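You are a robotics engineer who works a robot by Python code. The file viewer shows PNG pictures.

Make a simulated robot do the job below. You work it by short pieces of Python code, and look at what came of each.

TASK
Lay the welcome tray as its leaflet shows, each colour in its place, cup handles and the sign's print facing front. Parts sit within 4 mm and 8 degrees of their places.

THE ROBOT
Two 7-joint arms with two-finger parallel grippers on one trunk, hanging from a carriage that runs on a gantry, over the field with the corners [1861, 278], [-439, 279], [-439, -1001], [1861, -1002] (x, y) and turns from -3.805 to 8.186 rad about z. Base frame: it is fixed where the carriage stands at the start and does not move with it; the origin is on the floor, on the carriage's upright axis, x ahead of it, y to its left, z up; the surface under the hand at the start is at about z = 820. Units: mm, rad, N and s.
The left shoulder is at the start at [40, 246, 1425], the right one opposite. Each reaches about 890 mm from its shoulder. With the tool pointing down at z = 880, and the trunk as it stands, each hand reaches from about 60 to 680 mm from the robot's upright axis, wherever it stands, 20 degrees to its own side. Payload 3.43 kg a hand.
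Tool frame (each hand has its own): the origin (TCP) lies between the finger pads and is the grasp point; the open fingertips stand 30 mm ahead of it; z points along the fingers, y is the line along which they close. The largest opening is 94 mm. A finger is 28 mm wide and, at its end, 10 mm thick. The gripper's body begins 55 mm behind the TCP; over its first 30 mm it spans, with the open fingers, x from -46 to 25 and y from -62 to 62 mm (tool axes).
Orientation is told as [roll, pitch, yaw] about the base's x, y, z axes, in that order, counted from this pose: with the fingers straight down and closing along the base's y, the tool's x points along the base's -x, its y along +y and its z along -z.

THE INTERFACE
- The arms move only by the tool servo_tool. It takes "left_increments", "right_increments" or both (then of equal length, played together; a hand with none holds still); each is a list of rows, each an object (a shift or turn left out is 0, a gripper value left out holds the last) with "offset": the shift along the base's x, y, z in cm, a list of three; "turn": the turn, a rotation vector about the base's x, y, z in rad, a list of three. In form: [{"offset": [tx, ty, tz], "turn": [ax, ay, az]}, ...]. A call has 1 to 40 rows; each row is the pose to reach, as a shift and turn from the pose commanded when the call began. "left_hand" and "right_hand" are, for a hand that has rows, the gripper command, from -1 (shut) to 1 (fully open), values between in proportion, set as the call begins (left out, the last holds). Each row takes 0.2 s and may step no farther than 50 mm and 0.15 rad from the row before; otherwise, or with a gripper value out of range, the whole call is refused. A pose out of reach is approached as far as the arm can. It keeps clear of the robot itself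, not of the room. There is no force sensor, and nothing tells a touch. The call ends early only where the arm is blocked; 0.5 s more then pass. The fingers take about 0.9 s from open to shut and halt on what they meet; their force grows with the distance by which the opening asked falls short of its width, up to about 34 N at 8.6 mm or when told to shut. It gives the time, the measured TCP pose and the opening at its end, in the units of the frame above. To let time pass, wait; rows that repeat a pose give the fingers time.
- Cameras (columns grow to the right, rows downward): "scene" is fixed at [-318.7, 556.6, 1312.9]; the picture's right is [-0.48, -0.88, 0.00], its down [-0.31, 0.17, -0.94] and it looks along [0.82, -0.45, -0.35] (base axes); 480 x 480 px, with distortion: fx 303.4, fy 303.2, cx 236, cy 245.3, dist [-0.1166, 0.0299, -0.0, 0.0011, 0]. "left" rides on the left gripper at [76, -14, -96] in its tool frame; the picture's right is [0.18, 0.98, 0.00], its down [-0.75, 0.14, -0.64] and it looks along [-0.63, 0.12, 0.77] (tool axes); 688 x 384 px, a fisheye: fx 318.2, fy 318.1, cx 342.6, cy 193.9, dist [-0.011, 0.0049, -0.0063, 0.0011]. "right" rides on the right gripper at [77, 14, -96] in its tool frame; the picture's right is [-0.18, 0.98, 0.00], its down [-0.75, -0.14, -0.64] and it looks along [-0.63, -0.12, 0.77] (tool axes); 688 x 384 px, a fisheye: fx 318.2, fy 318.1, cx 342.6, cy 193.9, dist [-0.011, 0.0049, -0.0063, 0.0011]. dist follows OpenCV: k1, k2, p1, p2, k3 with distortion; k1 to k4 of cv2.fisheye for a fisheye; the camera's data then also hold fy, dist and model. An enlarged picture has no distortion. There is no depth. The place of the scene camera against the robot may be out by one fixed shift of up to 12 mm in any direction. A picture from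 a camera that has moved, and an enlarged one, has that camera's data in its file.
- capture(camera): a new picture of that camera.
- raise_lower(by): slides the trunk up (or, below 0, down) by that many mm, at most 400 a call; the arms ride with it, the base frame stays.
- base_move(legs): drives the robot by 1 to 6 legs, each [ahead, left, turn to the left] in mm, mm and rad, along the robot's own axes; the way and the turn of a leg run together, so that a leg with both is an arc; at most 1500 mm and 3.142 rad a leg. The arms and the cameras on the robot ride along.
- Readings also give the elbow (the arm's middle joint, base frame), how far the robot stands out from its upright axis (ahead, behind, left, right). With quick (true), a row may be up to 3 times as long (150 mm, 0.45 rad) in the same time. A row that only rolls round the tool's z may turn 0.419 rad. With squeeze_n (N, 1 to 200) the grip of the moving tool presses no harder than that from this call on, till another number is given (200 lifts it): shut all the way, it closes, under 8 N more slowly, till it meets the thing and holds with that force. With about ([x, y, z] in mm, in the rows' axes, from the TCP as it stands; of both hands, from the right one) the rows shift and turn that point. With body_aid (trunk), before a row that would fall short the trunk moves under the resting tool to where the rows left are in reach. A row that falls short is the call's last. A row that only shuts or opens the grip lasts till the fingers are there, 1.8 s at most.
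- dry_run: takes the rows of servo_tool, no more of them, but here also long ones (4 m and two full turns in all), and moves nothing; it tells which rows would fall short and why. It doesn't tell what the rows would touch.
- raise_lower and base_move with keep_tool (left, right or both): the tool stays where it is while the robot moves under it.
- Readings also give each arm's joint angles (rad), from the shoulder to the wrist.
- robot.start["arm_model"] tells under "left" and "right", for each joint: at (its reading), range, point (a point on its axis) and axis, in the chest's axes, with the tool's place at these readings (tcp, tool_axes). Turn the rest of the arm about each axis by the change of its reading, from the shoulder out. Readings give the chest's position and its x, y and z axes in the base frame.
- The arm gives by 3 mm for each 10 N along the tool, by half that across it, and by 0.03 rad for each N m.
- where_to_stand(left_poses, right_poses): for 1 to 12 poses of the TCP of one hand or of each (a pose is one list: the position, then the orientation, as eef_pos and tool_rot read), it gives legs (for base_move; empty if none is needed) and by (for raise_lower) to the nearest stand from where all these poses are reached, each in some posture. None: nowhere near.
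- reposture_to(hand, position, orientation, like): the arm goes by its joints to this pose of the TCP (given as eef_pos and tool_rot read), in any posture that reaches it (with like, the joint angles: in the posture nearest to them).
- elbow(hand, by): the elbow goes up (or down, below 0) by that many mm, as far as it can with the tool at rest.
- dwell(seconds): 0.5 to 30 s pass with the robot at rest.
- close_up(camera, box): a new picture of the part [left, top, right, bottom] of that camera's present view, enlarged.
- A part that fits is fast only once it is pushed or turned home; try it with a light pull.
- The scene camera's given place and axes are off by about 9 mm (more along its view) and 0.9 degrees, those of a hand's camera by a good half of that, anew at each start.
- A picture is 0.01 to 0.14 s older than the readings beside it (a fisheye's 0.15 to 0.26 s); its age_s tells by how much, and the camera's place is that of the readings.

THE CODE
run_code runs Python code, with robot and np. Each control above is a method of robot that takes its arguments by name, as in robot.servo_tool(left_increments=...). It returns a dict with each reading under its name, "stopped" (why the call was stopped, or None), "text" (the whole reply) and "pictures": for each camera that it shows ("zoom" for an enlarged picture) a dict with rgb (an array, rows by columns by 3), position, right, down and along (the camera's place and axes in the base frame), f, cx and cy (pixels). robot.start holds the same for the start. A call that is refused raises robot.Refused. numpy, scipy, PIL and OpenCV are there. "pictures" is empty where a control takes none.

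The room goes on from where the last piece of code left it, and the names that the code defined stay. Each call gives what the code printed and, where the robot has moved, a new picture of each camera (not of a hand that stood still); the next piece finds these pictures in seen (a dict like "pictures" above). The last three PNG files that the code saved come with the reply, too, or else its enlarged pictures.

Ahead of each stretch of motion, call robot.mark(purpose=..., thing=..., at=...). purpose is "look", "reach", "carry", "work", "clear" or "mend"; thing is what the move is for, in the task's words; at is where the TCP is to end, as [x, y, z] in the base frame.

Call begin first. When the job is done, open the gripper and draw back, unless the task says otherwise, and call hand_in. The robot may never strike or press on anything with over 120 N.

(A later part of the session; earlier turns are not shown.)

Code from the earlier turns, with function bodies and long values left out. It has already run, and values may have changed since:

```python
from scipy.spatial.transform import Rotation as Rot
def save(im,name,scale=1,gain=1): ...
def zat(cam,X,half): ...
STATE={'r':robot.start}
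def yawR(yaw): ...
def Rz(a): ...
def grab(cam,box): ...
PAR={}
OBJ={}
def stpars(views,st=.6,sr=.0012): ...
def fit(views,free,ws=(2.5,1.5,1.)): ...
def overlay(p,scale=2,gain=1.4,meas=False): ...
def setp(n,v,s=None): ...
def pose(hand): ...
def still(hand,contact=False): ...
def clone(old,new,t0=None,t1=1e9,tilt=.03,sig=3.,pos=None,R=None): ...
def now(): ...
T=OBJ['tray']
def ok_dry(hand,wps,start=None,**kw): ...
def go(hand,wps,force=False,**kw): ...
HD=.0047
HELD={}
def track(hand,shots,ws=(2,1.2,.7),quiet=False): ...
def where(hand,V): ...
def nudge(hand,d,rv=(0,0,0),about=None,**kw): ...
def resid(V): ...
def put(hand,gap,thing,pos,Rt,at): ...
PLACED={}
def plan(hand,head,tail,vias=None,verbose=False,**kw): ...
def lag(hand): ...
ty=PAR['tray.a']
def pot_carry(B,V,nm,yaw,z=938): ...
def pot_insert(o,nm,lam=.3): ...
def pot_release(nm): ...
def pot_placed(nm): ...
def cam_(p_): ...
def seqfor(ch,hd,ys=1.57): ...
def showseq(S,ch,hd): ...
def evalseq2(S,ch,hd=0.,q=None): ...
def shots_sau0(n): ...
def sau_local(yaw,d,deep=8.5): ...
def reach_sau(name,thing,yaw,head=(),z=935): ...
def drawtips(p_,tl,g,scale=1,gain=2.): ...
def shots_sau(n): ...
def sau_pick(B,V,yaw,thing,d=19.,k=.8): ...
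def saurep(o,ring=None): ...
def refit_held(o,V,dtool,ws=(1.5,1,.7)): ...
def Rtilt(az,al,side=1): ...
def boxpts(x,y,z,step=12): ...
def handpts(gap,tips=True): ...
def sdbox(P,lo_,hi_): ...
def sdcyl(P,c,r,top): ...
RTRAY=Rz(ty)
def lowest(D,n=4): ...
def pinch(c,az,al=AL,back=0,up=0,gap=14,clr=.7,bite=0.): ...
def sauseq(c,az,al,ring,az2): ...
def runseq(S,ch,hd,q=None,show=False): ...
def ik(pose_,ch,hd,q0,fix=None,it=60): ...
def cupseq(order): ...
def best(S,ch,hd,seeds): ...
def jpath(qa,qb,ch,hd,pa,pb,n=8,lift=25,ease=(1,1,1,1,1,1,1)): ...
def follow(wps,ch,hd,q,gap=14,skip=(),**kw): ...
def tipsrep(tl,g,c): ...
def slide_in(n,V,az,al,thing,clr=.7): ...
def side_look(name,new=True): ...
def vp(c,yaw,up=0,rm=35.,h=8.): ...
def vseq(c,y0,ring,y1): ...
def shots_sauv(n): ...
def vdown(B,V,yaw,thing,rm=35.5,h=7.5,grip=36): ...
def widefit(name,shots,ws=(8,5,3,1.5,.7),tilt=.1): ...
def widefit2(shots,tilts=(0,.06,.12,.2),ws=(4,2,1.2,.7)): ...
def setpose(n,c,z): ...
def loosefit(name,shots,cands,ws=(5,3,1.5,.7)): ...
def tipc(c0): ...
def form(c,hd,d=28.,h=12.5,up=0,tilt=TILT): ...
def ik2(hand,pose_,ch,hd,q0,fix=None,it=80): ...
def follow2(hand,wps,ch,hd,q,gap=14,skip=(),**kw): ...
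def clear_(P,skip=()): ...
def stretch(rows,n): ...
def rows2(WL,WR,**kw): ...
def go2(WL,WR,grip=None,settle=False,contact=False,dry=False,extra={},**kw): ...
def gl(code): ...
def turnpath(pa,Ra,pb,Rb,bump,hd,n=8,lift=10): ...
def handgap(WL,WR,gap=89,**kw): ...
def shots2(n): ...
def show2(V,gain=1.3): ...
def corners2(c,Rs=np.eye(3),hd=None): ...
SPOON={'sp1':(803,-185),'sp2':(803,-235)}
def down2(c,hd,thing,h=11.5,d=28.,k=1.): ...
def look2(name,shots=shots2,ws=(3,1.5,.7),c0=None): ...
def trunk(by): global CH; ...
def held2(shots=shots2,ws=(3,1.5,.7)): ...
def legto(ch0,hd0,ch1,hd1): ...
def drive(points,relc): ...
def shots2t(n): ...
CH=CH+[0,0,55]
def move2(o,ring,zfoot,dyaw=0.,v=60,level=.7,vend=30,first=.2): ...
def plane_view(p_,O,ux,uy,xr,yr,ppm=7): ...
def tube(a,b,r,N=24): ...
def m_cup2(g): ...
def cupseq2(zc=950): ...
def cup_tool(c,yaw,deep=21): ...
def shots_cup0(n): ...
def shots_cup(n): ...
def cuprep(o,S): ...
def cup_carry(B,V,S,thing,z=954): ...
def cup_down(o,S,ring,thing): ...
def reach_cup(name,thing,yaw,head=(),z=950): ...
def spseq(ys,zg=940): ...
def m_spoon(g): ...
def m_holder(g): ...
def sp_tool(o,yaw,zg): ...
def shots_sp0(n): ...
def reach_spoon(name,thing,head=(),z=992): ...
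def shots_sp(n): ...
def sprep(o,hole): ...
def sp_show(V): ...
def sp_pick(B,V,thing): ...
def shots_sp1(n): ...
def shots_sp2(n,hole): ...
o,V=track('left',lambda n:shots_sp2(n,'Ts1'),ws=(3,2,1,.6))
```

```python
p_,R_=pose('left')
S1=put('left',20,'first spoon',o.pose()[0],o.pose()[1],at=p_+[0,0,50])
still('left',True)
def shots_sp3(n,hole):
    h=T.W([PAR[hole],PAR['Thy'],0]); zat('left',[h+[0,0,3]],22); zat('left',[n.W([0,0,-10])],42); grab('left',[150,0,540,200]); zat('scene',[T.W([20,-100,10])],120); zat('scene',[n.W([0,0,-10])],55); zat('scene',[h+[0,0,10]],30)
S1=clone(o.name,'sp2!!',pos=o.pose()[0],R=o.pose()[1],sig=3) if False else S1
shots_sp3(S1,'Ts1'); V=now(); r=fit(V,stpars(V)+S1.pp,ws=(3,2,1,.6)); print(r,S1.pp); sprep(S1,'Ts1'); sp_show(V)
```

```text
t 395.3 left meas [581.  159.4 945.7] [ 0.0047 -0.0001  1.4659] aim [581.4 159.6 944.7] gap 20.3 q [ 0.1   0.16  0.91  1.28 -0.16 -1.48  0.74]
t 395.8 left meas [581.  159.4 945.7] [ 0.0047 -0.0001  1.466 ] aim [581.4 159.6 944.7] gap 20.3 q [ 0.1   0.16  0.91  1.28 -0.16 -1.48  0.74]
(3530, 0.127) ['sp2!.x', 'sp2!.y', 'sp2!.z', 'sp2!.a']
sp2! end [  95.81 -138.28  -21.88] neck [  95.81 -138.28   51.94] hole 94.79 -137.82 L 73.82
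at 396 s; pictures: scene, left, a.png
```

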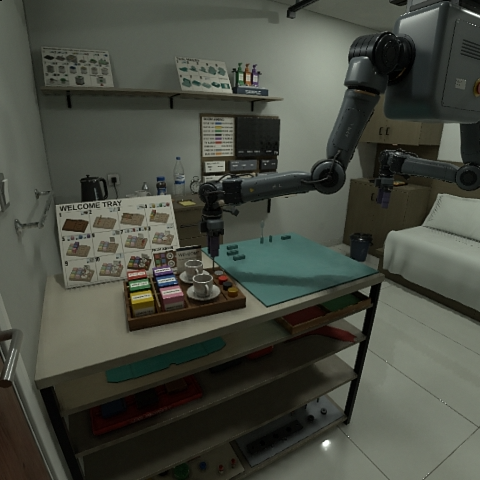

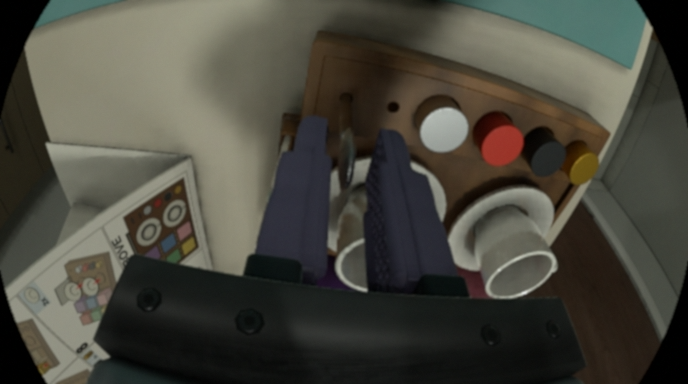

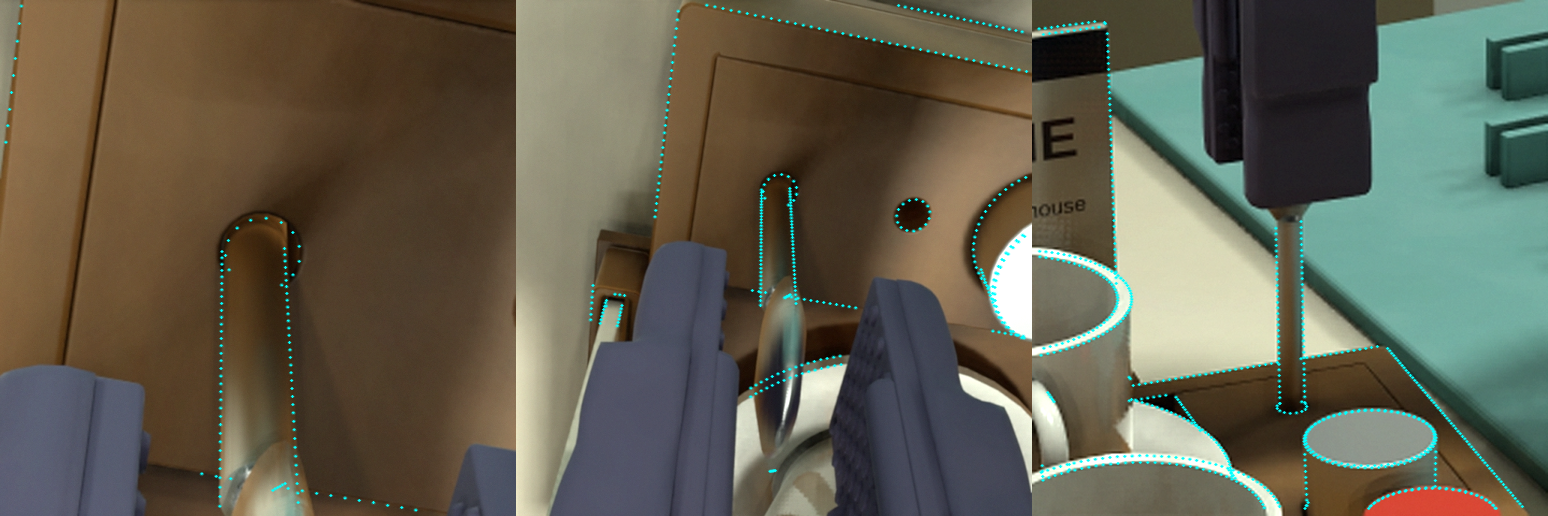

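```python
S1=clone('sp2!','sp2!f',pos=T.W([95.3,-137.9,48.0]),R=RTRAY,tilt=.03); PLACED['spoonB']=S1
SPOON.pop('sp2'); SPOON['spT1']=tuple(T.W([95.2,-137.9,0])[:2])
def reach_spoon(name,thing,head=(),z=992):
    tg,Rg=sp_tool(OBJ[name],np.pi/2,24); kw=dict(blend=20,w=.7)
    wps=plan('left',list(head),[(np.r_[tg[:2],z],Rg),(np.r_[tg[:2],977],None,50),(tg,None,60)],vias=[0,-40,40,-80,80],**kw)[:-1]
    rows,s,D=follow2('left',wps,CH,HD,np.array(STATE['r']['left_joint angles']),gap=STATE['r']['left_finger_gap'],**kw); print(len(rows),np.round(s[-1],2),lowest(D,4)); assert min(D.values())>3.5
    robot.mark(purpose='reach',thing=thing,at=list(map(float,tg)))
    go('left',wps,grip=20,settle=True,**kw)
    n=OBJ[name]; shots_sp0(n); V=now(); fr=n.pp+OBJ['H'+name].pp; r=fit(V,stpars(V)+fr,ws=(3,2,1,.6)); resid(V); where('left',V)
    print(r,np.round(n.pose()[0],2),np.round(n.pose()[1][:2,2],3),'yaw %.3f'%PAR[name+'.a'],'holder',np.round(OBJ['H'+name].pose()[0],2))
    save(np.hstack([overlay(V[0],.75,1.5)[:516,:516],overlay(V[1],.75,1.5)[:516,:516],overlay(V[2],516/480,1.5)[:516,:516]]),'a.png'); return n,V
p_,R_=pose('left')
head=[(p_+[0,0,20],None,60),(p_+[0,0,48],None,100)]
tg_,Rg_=sp_tool(OBJ['sp1'],np.pi/2,24); kw=dict(blend=20,w=.7)
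wps=plan('left',list(head),[(np.r_[tg_[:2],992],Rg_),(np.r_[tg_[:2],977],None,50),(tg_,None,60)],vias=[0,-40,40,-80,80],**kw)[:-1]
rows,s,D=follow2('left',wps,CH,HD,np.array(STATE['r']['left_joint angles']),gap=20,**kw); print(len(rows),np.round(s[-1],2),lowest(D,4),tg_)
print(np.round([r_['offset'] for r_ in rows],2))
```

```text
way 0 200
17 [ 0.37 -0.01  0.02  1.12  0.16 -1.5   1.43  0.  ] [('spT1', 4.4), ('sp1', 7.4), ('sign', 15.9), ('cupA', 39.7)] [ 804.22061958 -185.89526588  923.81843309]
[[ -0.    -0.04   0.62]
 [ -0.    -0.11   1.84]
 [ -0.    -0.13   3.56]
 [  0.88  -1.49   4.68]
 [  2.92  -4.66   4.68]
 [  5.03  -7.93   4.68]
 [  7.08 -11.11   4.67]
 [  9.19 -14.38   4.66]
 [ 11.25 -17.57   4.66]
 [ 13.36 -20.84   4.65]
 [ 15.41 -24.02   4.64]
 [ 17.52 -27.29   4.64]
 [ 19.58 -30.48   4.63]
 [ 21.63 -33.66   4.6 ]
 [ 22.28 -34.67   3.95]
 [ 22.28 -34.67   3.37]
 [ 22.28 -34.67   3.12]]
at 396 s; pictures: scene
```

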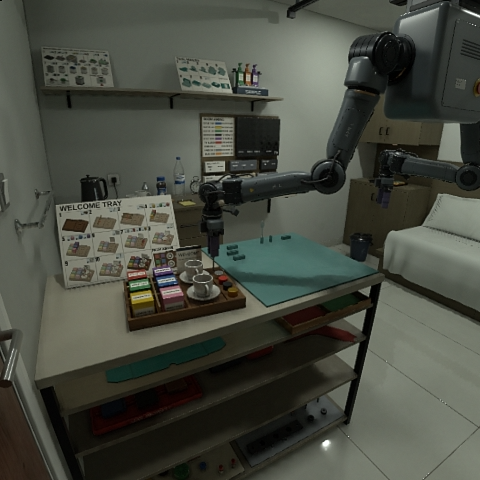

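```python
B,V=reach_spoon('sp1','second spoon',head)
zat('scene',[T.W([85,-137,40])],70); V2=now(); save(overlay(V2[-1],1.5,1.5),'b.png')
```

```text
way 0 200
17 [ 0.37 -0.01  0.02  1.12  0.16 -1.5   1.43  0.  ] [('spT1', 4.5), ('sp1', 7.5), ('sign', 15.9), ('cupA', 39.7)]
t 400.2 left meas [ 803.4 -185.1  978.2] [ 0.0003 -0.002   1.565 ] aim [ 804.1 -186.   977.3] gap 20.3 q [ 0.37 -0.01  0.01  1.13  0.22 -1.5   1.37]
{'Hsp1': (109, 0.04), 'sp1': (209, 0.04), 'Hsp2': (56, 0.07)}
seen-aim [-1.41  0.38  1.5 ] [ 0.0014  0.002  -0.0051]
(374, 0.044) [ 803.26 -184.84  900.31] [ 0.002 -0.003] yaw -0.056 holder [ 803.15 -184.72  857.11]
at 400 s; pictures: scene, left, a.png, b.png
```

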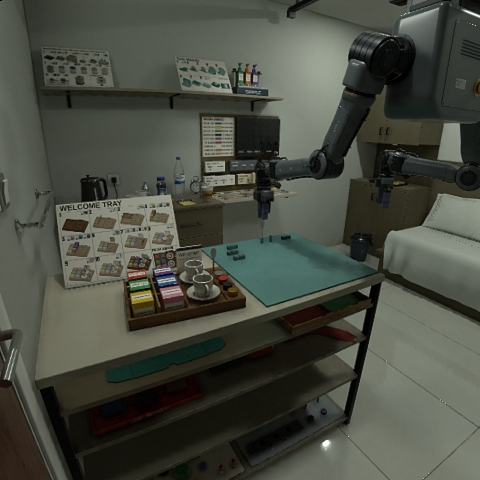

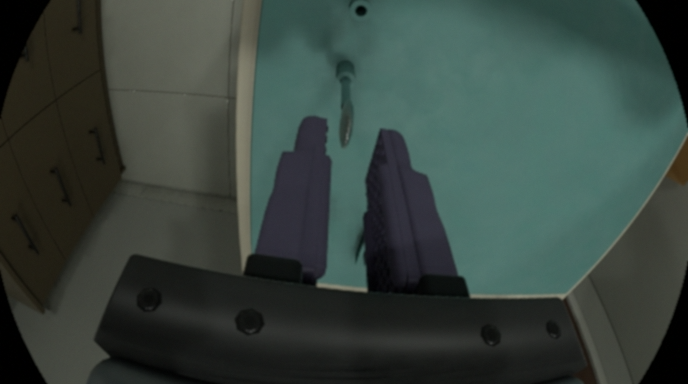

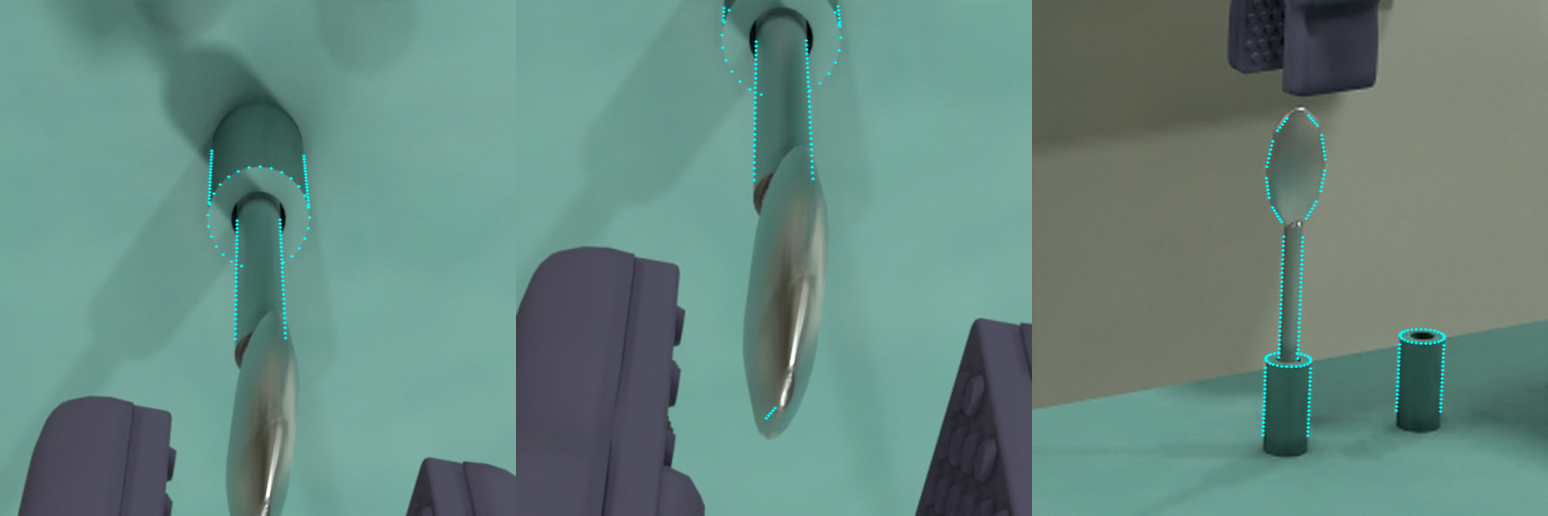

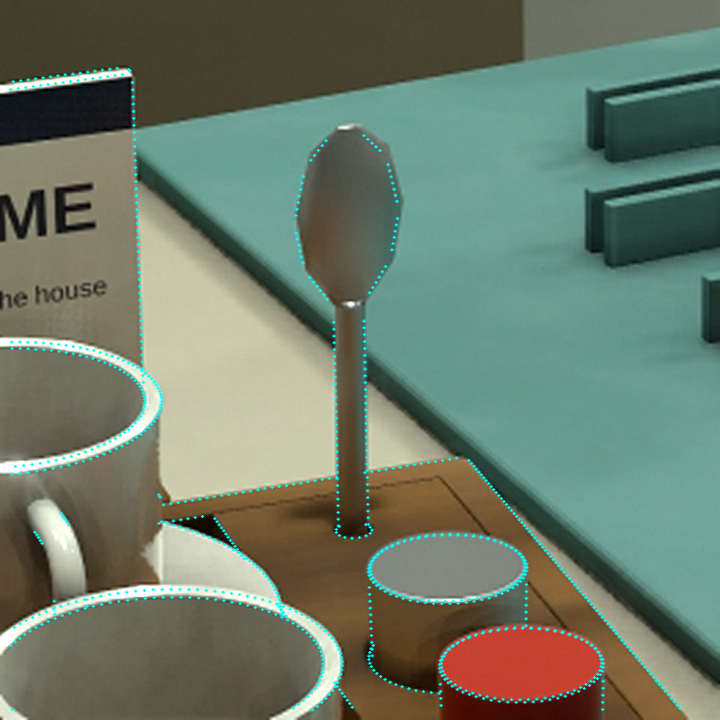

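```python
H=handpts(5.4)
for z0 in range(30,-30,-4):
    m=(H[:,2]<=z0+.01)&(H[:,2]>z0-4+.01)
    if m.any(): print(z0,np.round([H[m,1].min(),H[m,1].max(),H[m,0].min(),H[m,0].max()],1))
```

```text
30 [-13.2  13.2 -14.   14. ]
22 [-13.2  13.2 -14.   14. ]
14 [-13.2  13.2 -14.   14. ]
6 [-20.7  20.7 -16.   16. ]
-2 [-20.7  20.7 -16.   16. ]
-14 [-20.7  20.7 -16.   16. ]
-22 [-20.7  20.7 -16.   16. ]
at 400 s; pictures: none, as the robot has not moved
```

```python
print(OBJ['sp2'].pose()[0], B.pose()[0])
setp('sp1.z',901.3)
sp_pick(B,V,'second spoon')
p_,R_=pose('left')
Rg=yawR(ty+np.pi/2); hole2=T.W([PAR['Ts2'],PAR['Thy'],0]); tg=hole2+[0,0,7]-Rg@np.array([0,-.5,115.5])
robot.mark(purpose='carry',thing='second spoon',at=list(map(float,tg-[0,0,32])))
go('left',[(p_+[0,0,10],None,25),(p_+[0,0,46],None,60)],blend=10,settle=True)
HELD['left']=(HELD['left'][0],(np.array([0,-.5,41.5]),pose('left')[1].T@Rz(0.)))
o,V=track('left',shots_sp1,ws=(4,2,1,.6)); resid(V); print(o.W([0,0,-PAR['SpL']]))
save(np.hstack([overlay(V[0],.75,1.8)[:516,:516],overlay(V[1],.75,1.8)[:516,:516],overlay(V[2],516/480,1.6)[:516,:516],]),'a.png')
```

```text
[ 803.24832628 -234.89807417  900.91016965] [ 803.26339724 -184.83872716  900.30581774]
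t 401.6 left meas [ 802.3 -186.   940.9] [-0.0001 -0.002   1.5742] aim [ 803.7 -185.2  940.1] gap 20.3 q [ 0.4  -0.01  0.04  0.99  0.13 -1.38  1.45]
t 403.0 left meas [ 802.3 -186.   941. ] [-0.0003 -0.002   1.5742] aim [ 803.7 -185.2  940.1] gap 5.2 q [ 0.4  -0.01  0.04  0.99  0.13 -1.38  1.45]
t 405.2 left meas [ 804.4 -185.3  986.4] [-0.0006 -0.0009  1.5732] aim [ 803.8 -185.2  986.2] gap 5.2 q [ 0.37  0.    0.02  1.16  0.16 -1.52  1.44]
(833, 0.069) in hand [-0.17 -0.48 40.58] slip [-0.17  0.02 -0.92] [ 0.0004 -0.005   0.0354] stn [0.84 0.7  0.03]
{'Hsp1': (244, 0.05), 'sp1~280': (423, 0.07), 'Hsp2': (166, 0.1)}
[ 803.43729864 -183.69461197  871.93115048]
at 405 s; pictures: scene, left, a.png
```

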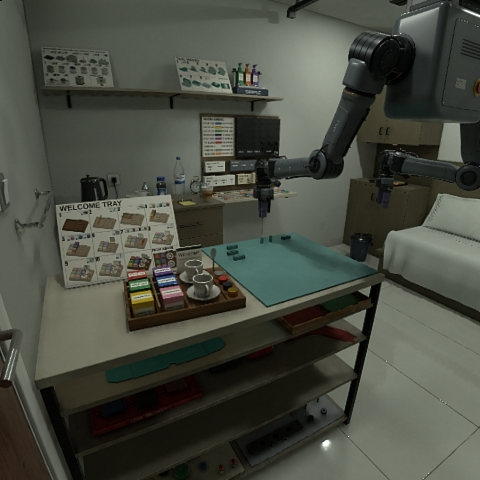

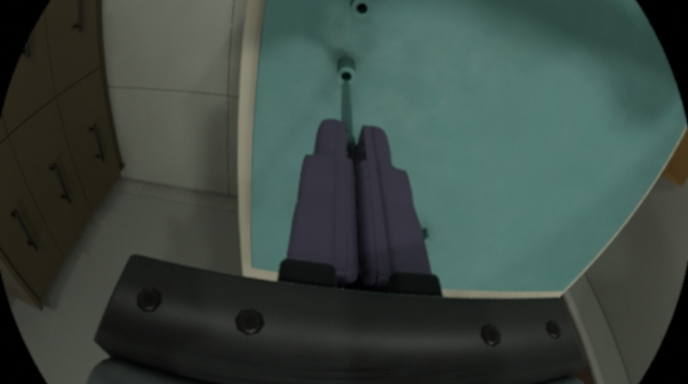

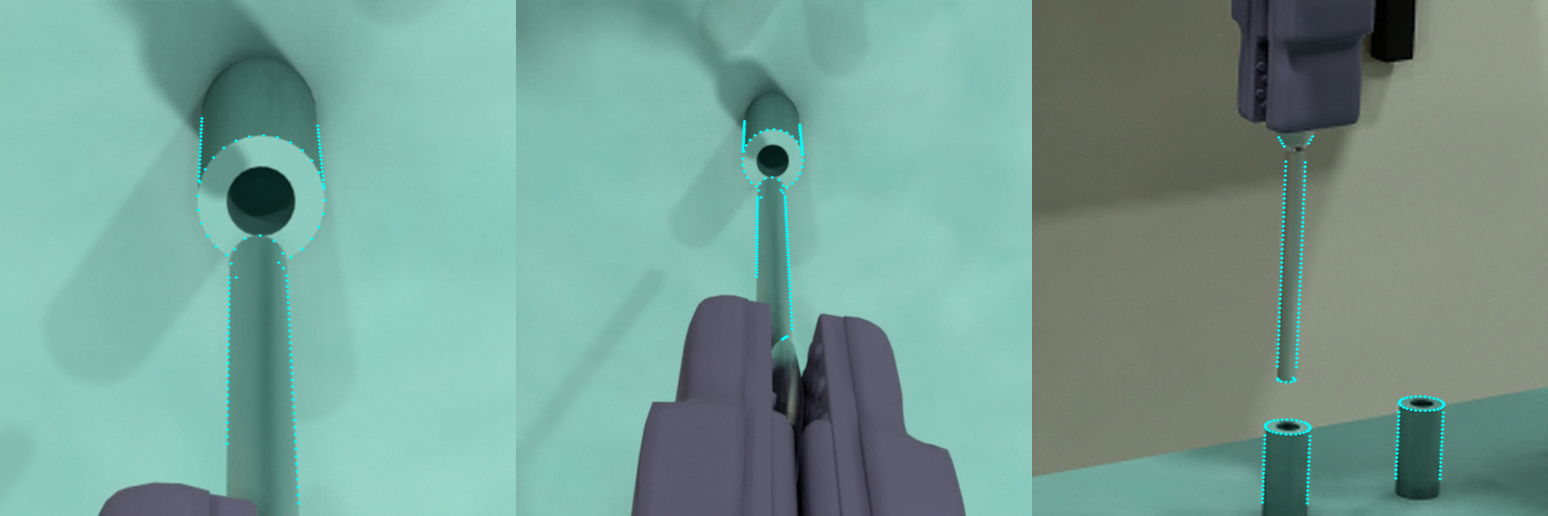

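```python
SPOON.pop('sp1',None)
name,rel=HELD['left']; endt=rel[0]+rel[1]@np.array([0,0,-PAR['SpL']]); print(endt)
tg=T.W([PAR['Ts2']+.7,PAR['Thy']+.6,6.5])-Rg@endt
kw=dict(blend=20,w=.6)
def spclear(rows):
    p0,R0_=pose('left'); Dm={}
    for i in range(len(rows)-1):
        for f in np.linspace(0,1,10):
            off=(1-f)*np.array(rows[i]['offset'])+f*np.array(rows[i+1]['offset']); tr=(1-f)*np.array(rows[i]['turn'])+f*np.array(rows[i+1]['turn'])
            p=p0+off*10; R=Rot.from_rotvec(tr).as_matrix()@R0_
            P=np.array([p+R@(rel[0]+rel[1]@np.array([0,0,-z])) for z in np.linspace(0,74,12)])
            for k,v in clear_(P).items(): Dm[k]=min(Dm.get(k,1e9),v)
    return Dm
for via in (0,15,30):
    wps=plan('left',[],[(np.r_[tg[:2],987.],Rg),(tg,None,50)],vias=[via],**kw)
    rows,s,D=follow2('left',wps,CH,HD,np.array(STATE['r']['left_joint angles']),gap=6,**kw)
    print(via,len(rows),lowest(D,3),lowest(spclear(rows),5))
```

```text
[ -0.5685585   -0.46537383 114.39782886]
way 0 200
0 14 [('spT1', 11.3), ('sign', 46.0), ('cupA', 49.6)] [('trayR', 6.8), ('spT1', 11.3), ('floor', 12.9), ('holders', 14.0), ('pots', 15.7)]
way 15 200
15 14 [('spT1', 11.3), ('sign', 46.0), ('cupA', 49.6)] [('trayR', 6.8), ('floor', 12.9), ('spT1', 13.9), ('holders', 14.3), ('pots', 15.7)]
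way 30 200
30 15 [('spT1', 11.3), ('sign', 46.0), ('cupA', 49.6)] [('trayR', 6.8), ('floor', 12.9), ('holders', 14.3), ('pots', 15.7), ('spT1', 16.3)]
at 405 s; pictures: scene
```

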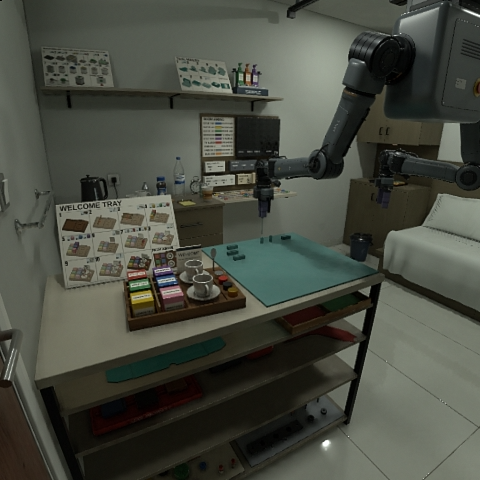

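```python
wps=plan('left',[],[(np.r_[tg[:2],987.],Rg),(tg,None,50)],vias=[30],**kw)
go('left',wps,settle=True,**kw)
o,V=track('left',shots_sp,ws=(4,2,1,.6)); resid(V); sprep(o,'Ts2'); sp_show(V); print(lag('left'))
```

```text
way 30 200
t 409.1 left meas [552.4 161.9 975.3] [ 0.0023 -0.0003  1.469 ] aim [553.  163.3 975.5] gap 5.2 q [ 0.07  0.11  0.98  1.45 -0.12 -1.57  0.64]
(4574, 0.128) in hand [-0.69 -0.22 40.82] slip [-0.53  0.26  0.24] [ 0.0023  0.0075 -0.002 ] stn [-0.73  1.11  0.91]
{'silver!': (54, 0.26), 'sp1~282': (458, 0.06), 'sp2!f': (306, 0.21), 'tray': (2282, 0.13), 'rpot!': (30, 0.11), 'sauB!': (167, 0.17), 'sauF!': (210, 0.15), 'black!': (27, 0.19), 'cupBm!': (313, 0.1), 'pink!': (133, 0.07), 'sign!': (320, 0.16), 'ypot!': (15, 0.16), 'blue!': (62, 0.08), 'cupAm!': (188, 0.13), 'sh1!': (4, 0.07), 'sh2!': (5, 0.07)}
sp1~282 end [  65.96 -138.05    6.38] neck [  65.91 -137.81   80.2 ] hole 65.81 -137.82 L 73.82
(array([-0.25764197, -0.40979458,  0.17624101]), array([-0.00117232,  0.00117913,  0.00104427]))
at 409 s; pictures: scene, left, a.png
```

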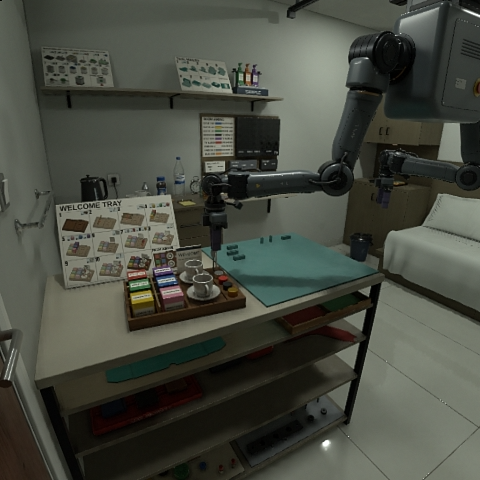

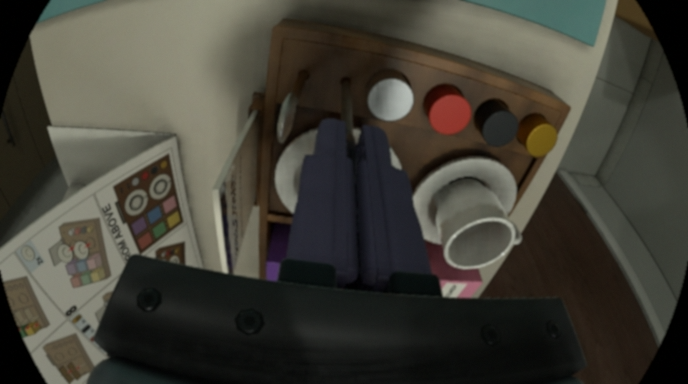

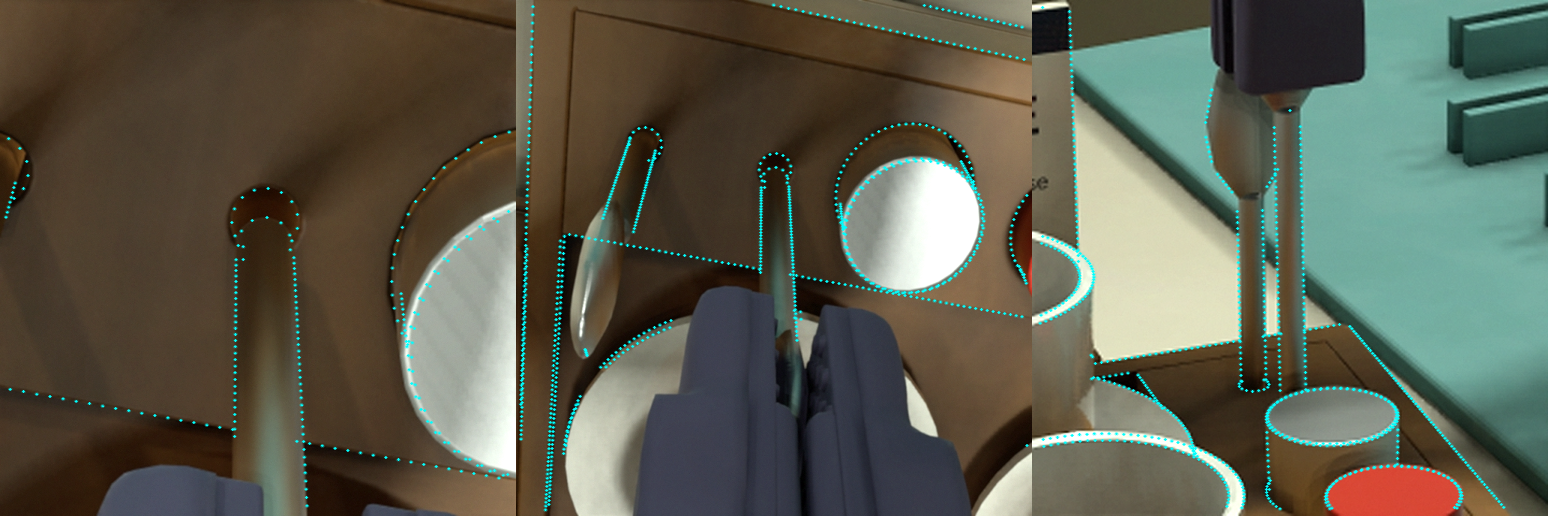

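```python
nudge('left',[-.2,0,-5.2],v=15)
o,V=track('left',shots_sp,ws=(3,2,1,.6)); sprep(o,'Ts2'); sp_show(V); print(lag('left'))
```

```text
t 410.2 left meas [552.6 162.8 970.4] [ 0.0013 -0.0025  1.4679] aim [552.8 163.3 970.3] gap 5.2 q [ 0.07  0.11  0.98  1.43 -0.12 -1.56  0.64]
(4563, 0.13) in hand [-0.84 -0.2  40.73] slip [-0.15  0.02 -0.09] [0.0006 0.0029 0.    ] stn [ 0.23  0.13 -0.46]
sp1~284 end [  66.2  -138.06    1.23] neck [  66.   -137.77   75.06] hole 65.81 -137.82 L 73.82
(array([-0.03349742, -0.63586102,  0.14320059]), array([ 0.00088576, -0.00050807, -0.00001865]))
at 410 s; pictures: scene, left, a.png
```

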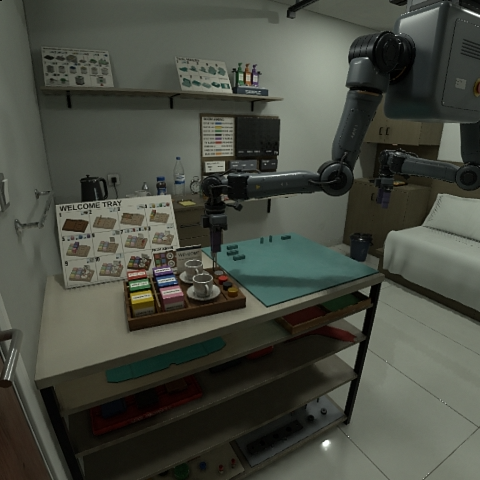

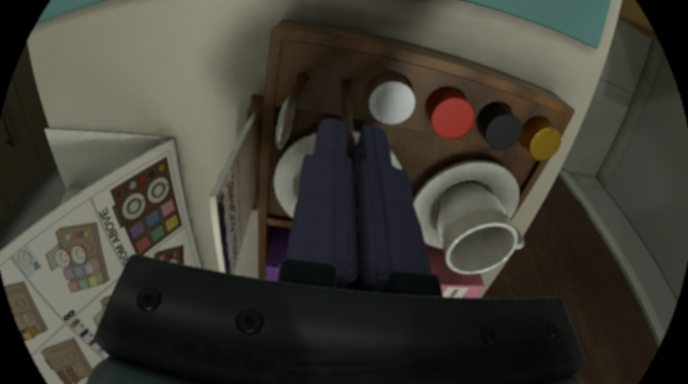

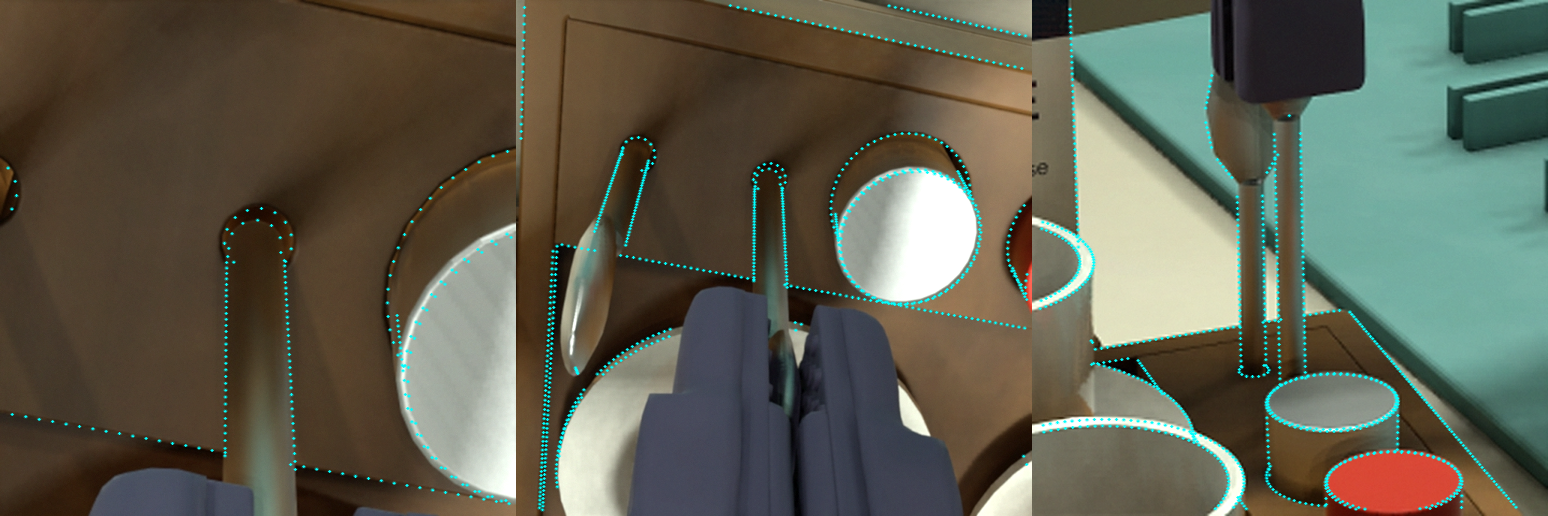

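```python
nudge('left',[-.3,0,-7.5],v=12)
o,V=track('left',lambda n:shots_sp2(n,'Ts2'),ws=(3,2,1,.6)); sprep(o,'Ts2'); sp_show(V); print(lag('left'))
```

```text
t 412.3 left meas [552.6 164.7 963. ] [ 0.0019 -0.0011  1.4684] aim [552.5 163.3 962.8] gap 5.2 q [ 0.07  0.11  0.98  1.4  -0.12 -1.54  0.64]
(4416, 0.137) in hand [-0.57 -0.25 41.22] slip [ 0.27 -0.05  0.5 ] [-0.001   0.0004 -0.0335] stn [-0.01 -0.63 -0.44]
sp1~286 end [  65.25 -137.14   -6.78] neck [  65.26 -136.69   67.05] hole 65.81 -137.82 L 73.82
(array([-0.2924231 ,  0.82698739,  0.13016332]), array([-0.0007717 ,  0.00159796,  0.00053888]))
at 412 s; pictures: scene, left, a.png
```

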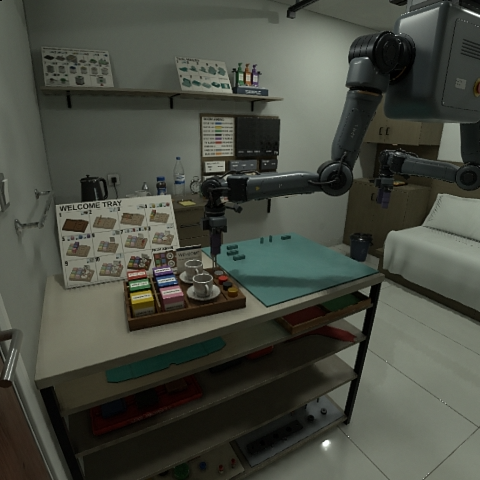

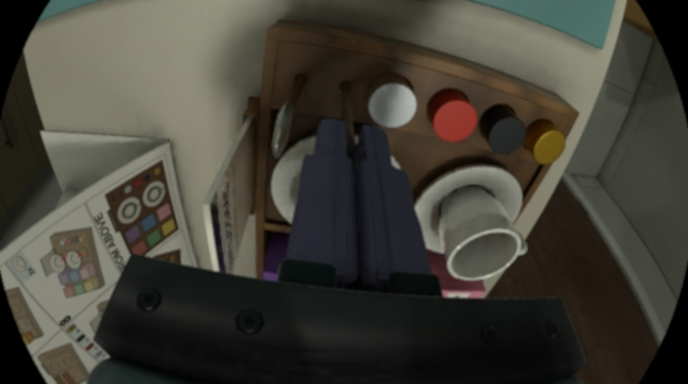

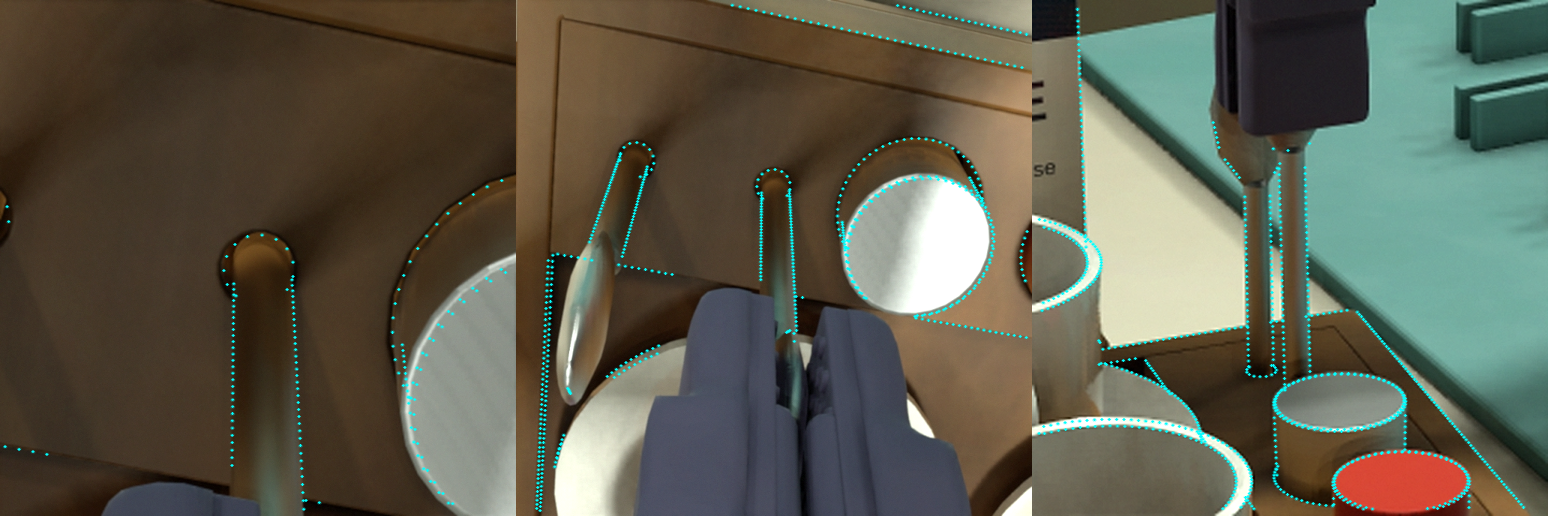

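```python
nudge('left',[.3,-.6,-19.2],v=18)
o,V=track('left',lambda n:shots_sp2(n,'Ts2'),ws=(3,2,1,.6)); sprep(o,'Ts2'); sp_show(V); print(lag('left'))
zat('left',[S1.W([0,0,25])],30); V2=now(); save(V2[-1]['rgb'],'b.png')
```

```text
t 414.7 left meas [554.4 162.6 943.4] [ 0.0025 -0.0012  1.4682] aim [552.7 162.7 943.6] gap 5.2 q [ 0.07  0.12  0.97  1.34 -0.11 -1.48  0.64]
(4194, 0.136) in hand [-0.64 -0.07 41.82] slip [-0.06  0.18  0.59] [-0.0071  0.0002  0.0107] stn [ 0.08  0.47 -1.08]
sp1~288 end [  66.43 -138.64  -26.31] neck [  66.99 -138.21   47.51] hole 65.81 -137.82 L 73.82
(array([ 1.22806986, -0.35611037,  0.38448622]), array([-0.00008194,  0.00192137,  0.00037579]))
at 415 s; pictures: scene, left, a.png, b.png
```

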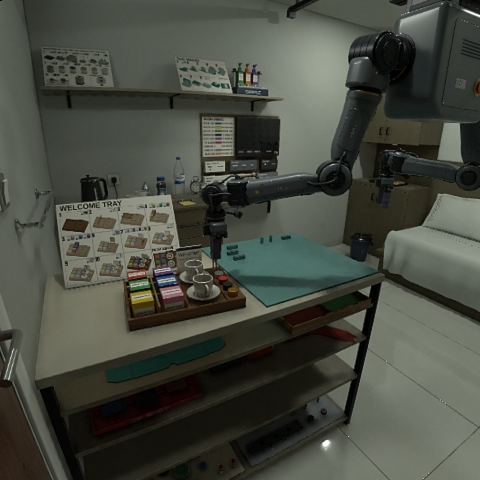

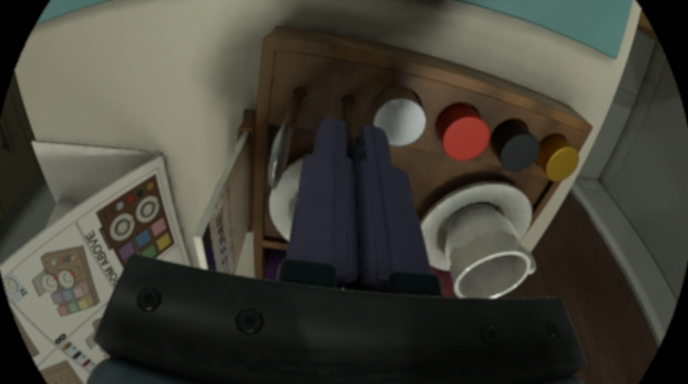

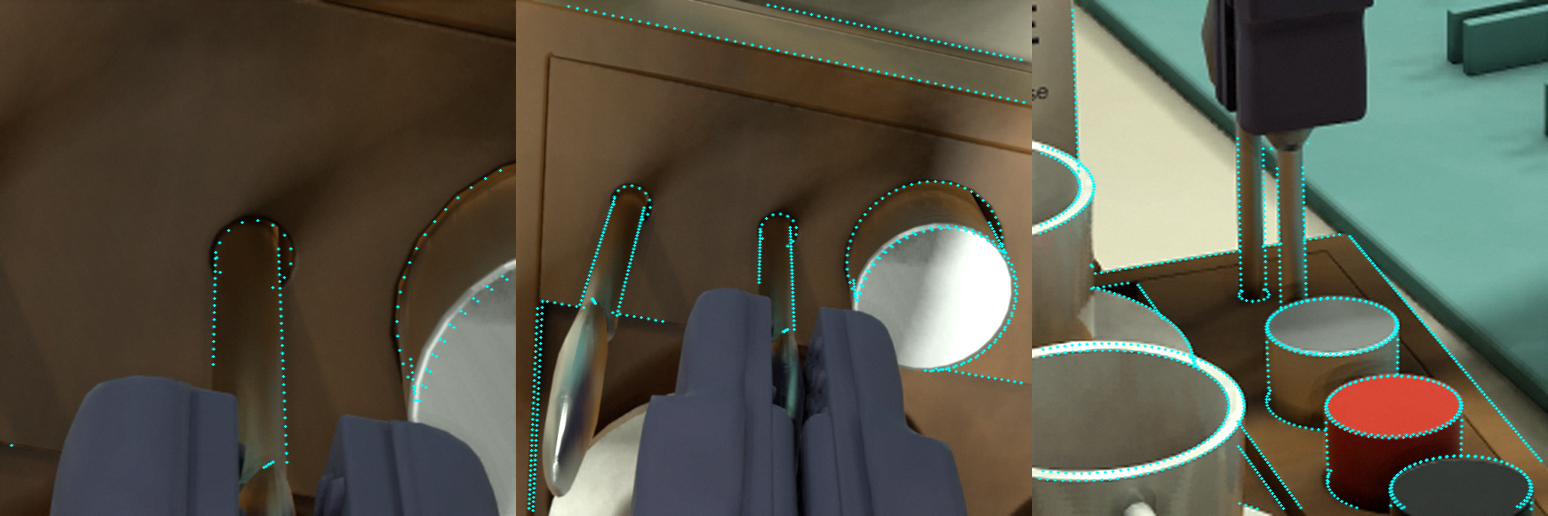

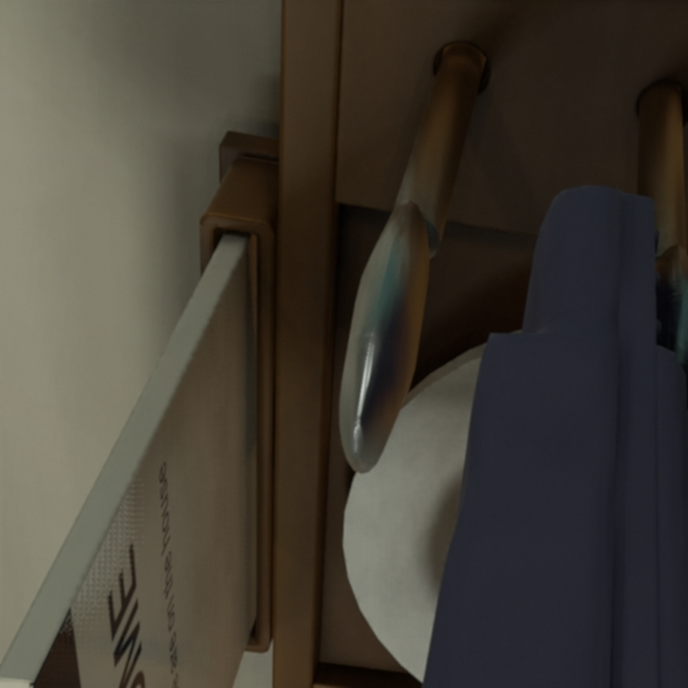

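```python
p_,R_=pose('left')
S2=put('left',14,'second spoon',o.pose()[0],o.pose()[1],at=p_+[0,0,50])
shots_sp3(S2,'Ts2'); V=now(); r=fit(V,stpars(V)+S2.pp[:2],ws=(3,2,1,.6)); print(r); sprep(S2,'Ts2'); sp_show(V)
```

```text
t 415.7 left meas [554.5 162.7 943.5] [ 0.0026 -0.0013  1.4682] aim [552.7 162.7 943.6] gap 16.5 q [ 0.07  0.12  0.96  1.34 -0.11 -1.48  0.64]
(4079, 0.133)
sp1! end [  65.89 -138.33  -26.32] neck [  65.89 -138.33   47.51] hole 65.81 -137.82 L 73.82
at 416 s; pictures: scene, left, a.png
```

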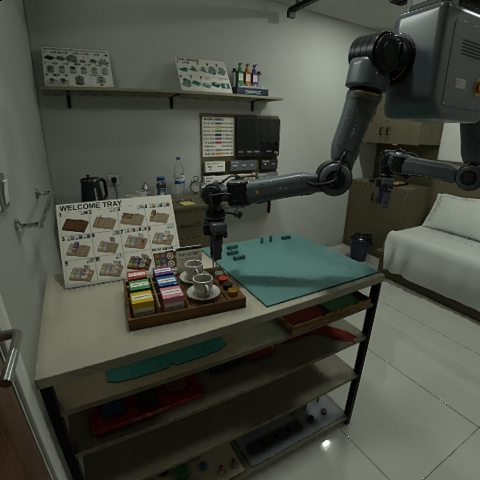

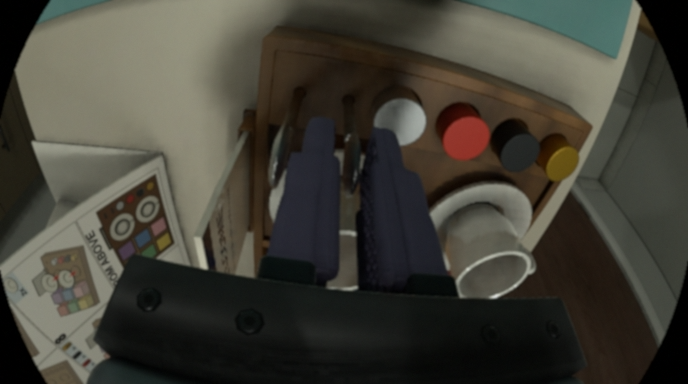

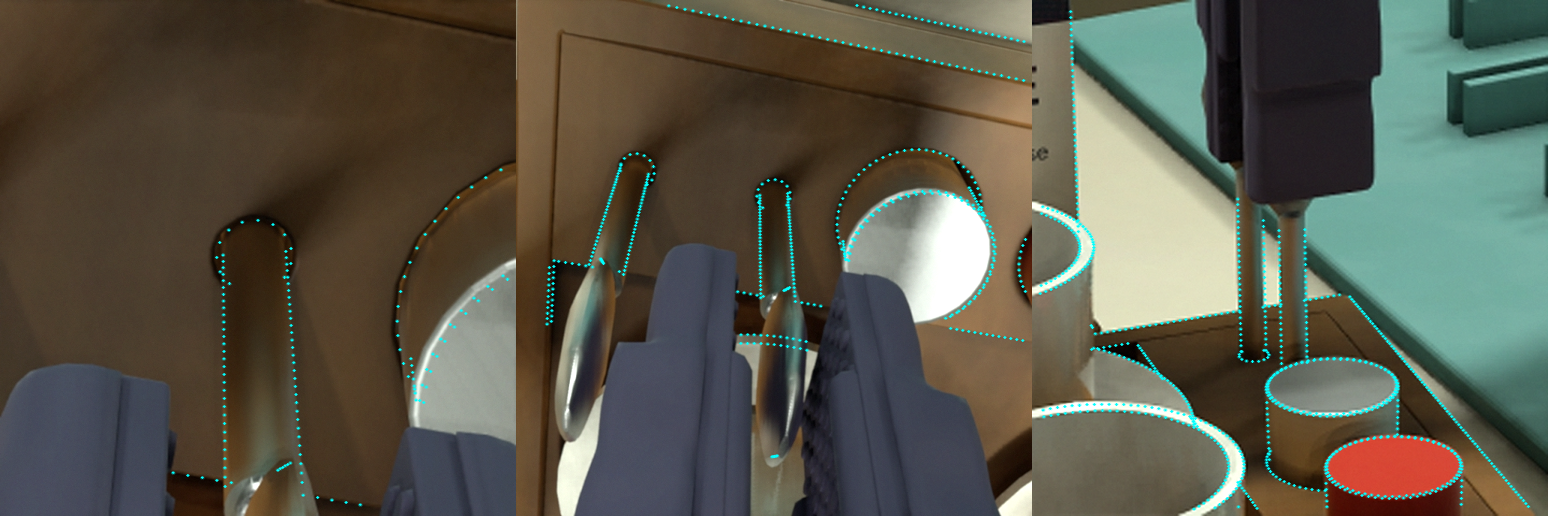

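```python
p_,R_=pose('left'); endp=np.array([490.,130.,1090.])
PLACED['spoonF']=S2
w1=[(p_+[0,0,18],None,50),(p_+[0,0,50],None,100)]
print(ok_dry('left',w1+[(endp,None,150)],blend=15))
robot.mark(purpose='clear',thing='second spoon',at=list(map(float,endp)))
go('left',w1,blend=10)
go('left',[(endp,None,160)],grip=94,settle=True)
```

```text
(True, 'every row is in reach')
t 417.7 left meas [551.8 162.5 994. ] [ 0.0021 -0.004   1.4668] aim [552.6 162.7 993.6] gap 18.5 q [ 0.07  0.1   0.99  1.51 -0.11 -1.62  0.62]
t 419.9 left meas [ 491.   128.5 1089.5] [ 0.0005 -0.0024  1.4665] aim [ 490.1  129.8 1089.9] gap 94.2 q [ 0.05 -0.06  1.14  1.94 -0.23 -1.91  0.57]
at 420 s; pictures: scene, left
```

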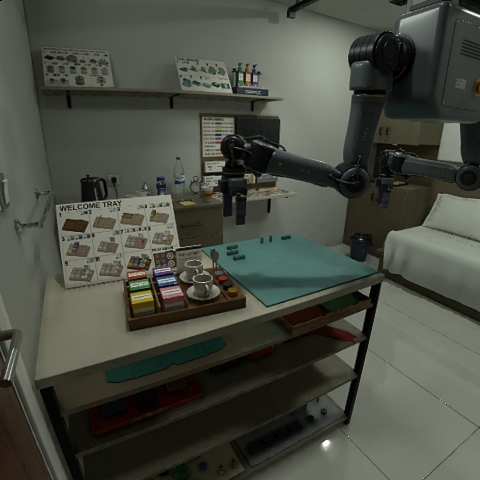

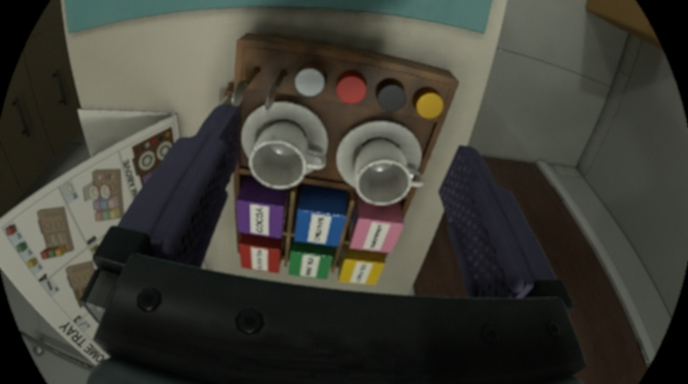

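```python
z1=robot.close_up(camera='scene',box=[52,190,182,295])['pictures']['zoom']['rgb']
z2=robot.close_up(camera='scene',box=[118,228,252,335])['pictures']['zoom']['rgb']
z3=robot.close_up(camera='left',box=[200,20,480,300])['pictures']['zoom']['rgb']
z4=robot.close_up(camera='scene',box=[145,243,183,275])['pictures']['zoom']['rgb']
from PIL import Image
def rs(a,h): return np.array(Image.fromarray(a).resize((int(a.shape[1]*h/a.shape[0]),h),Image.LANCZOS))
save(np.hstack([rs(z1,700),rs(z4,700)]),'a.png'); save(rs(z2,900),'b.png'); save(rs(np.rot90(z3,-1).copy(),900),'c.png')
```

```text
at 420 s; pictures: a.png, b.png, c.png
```

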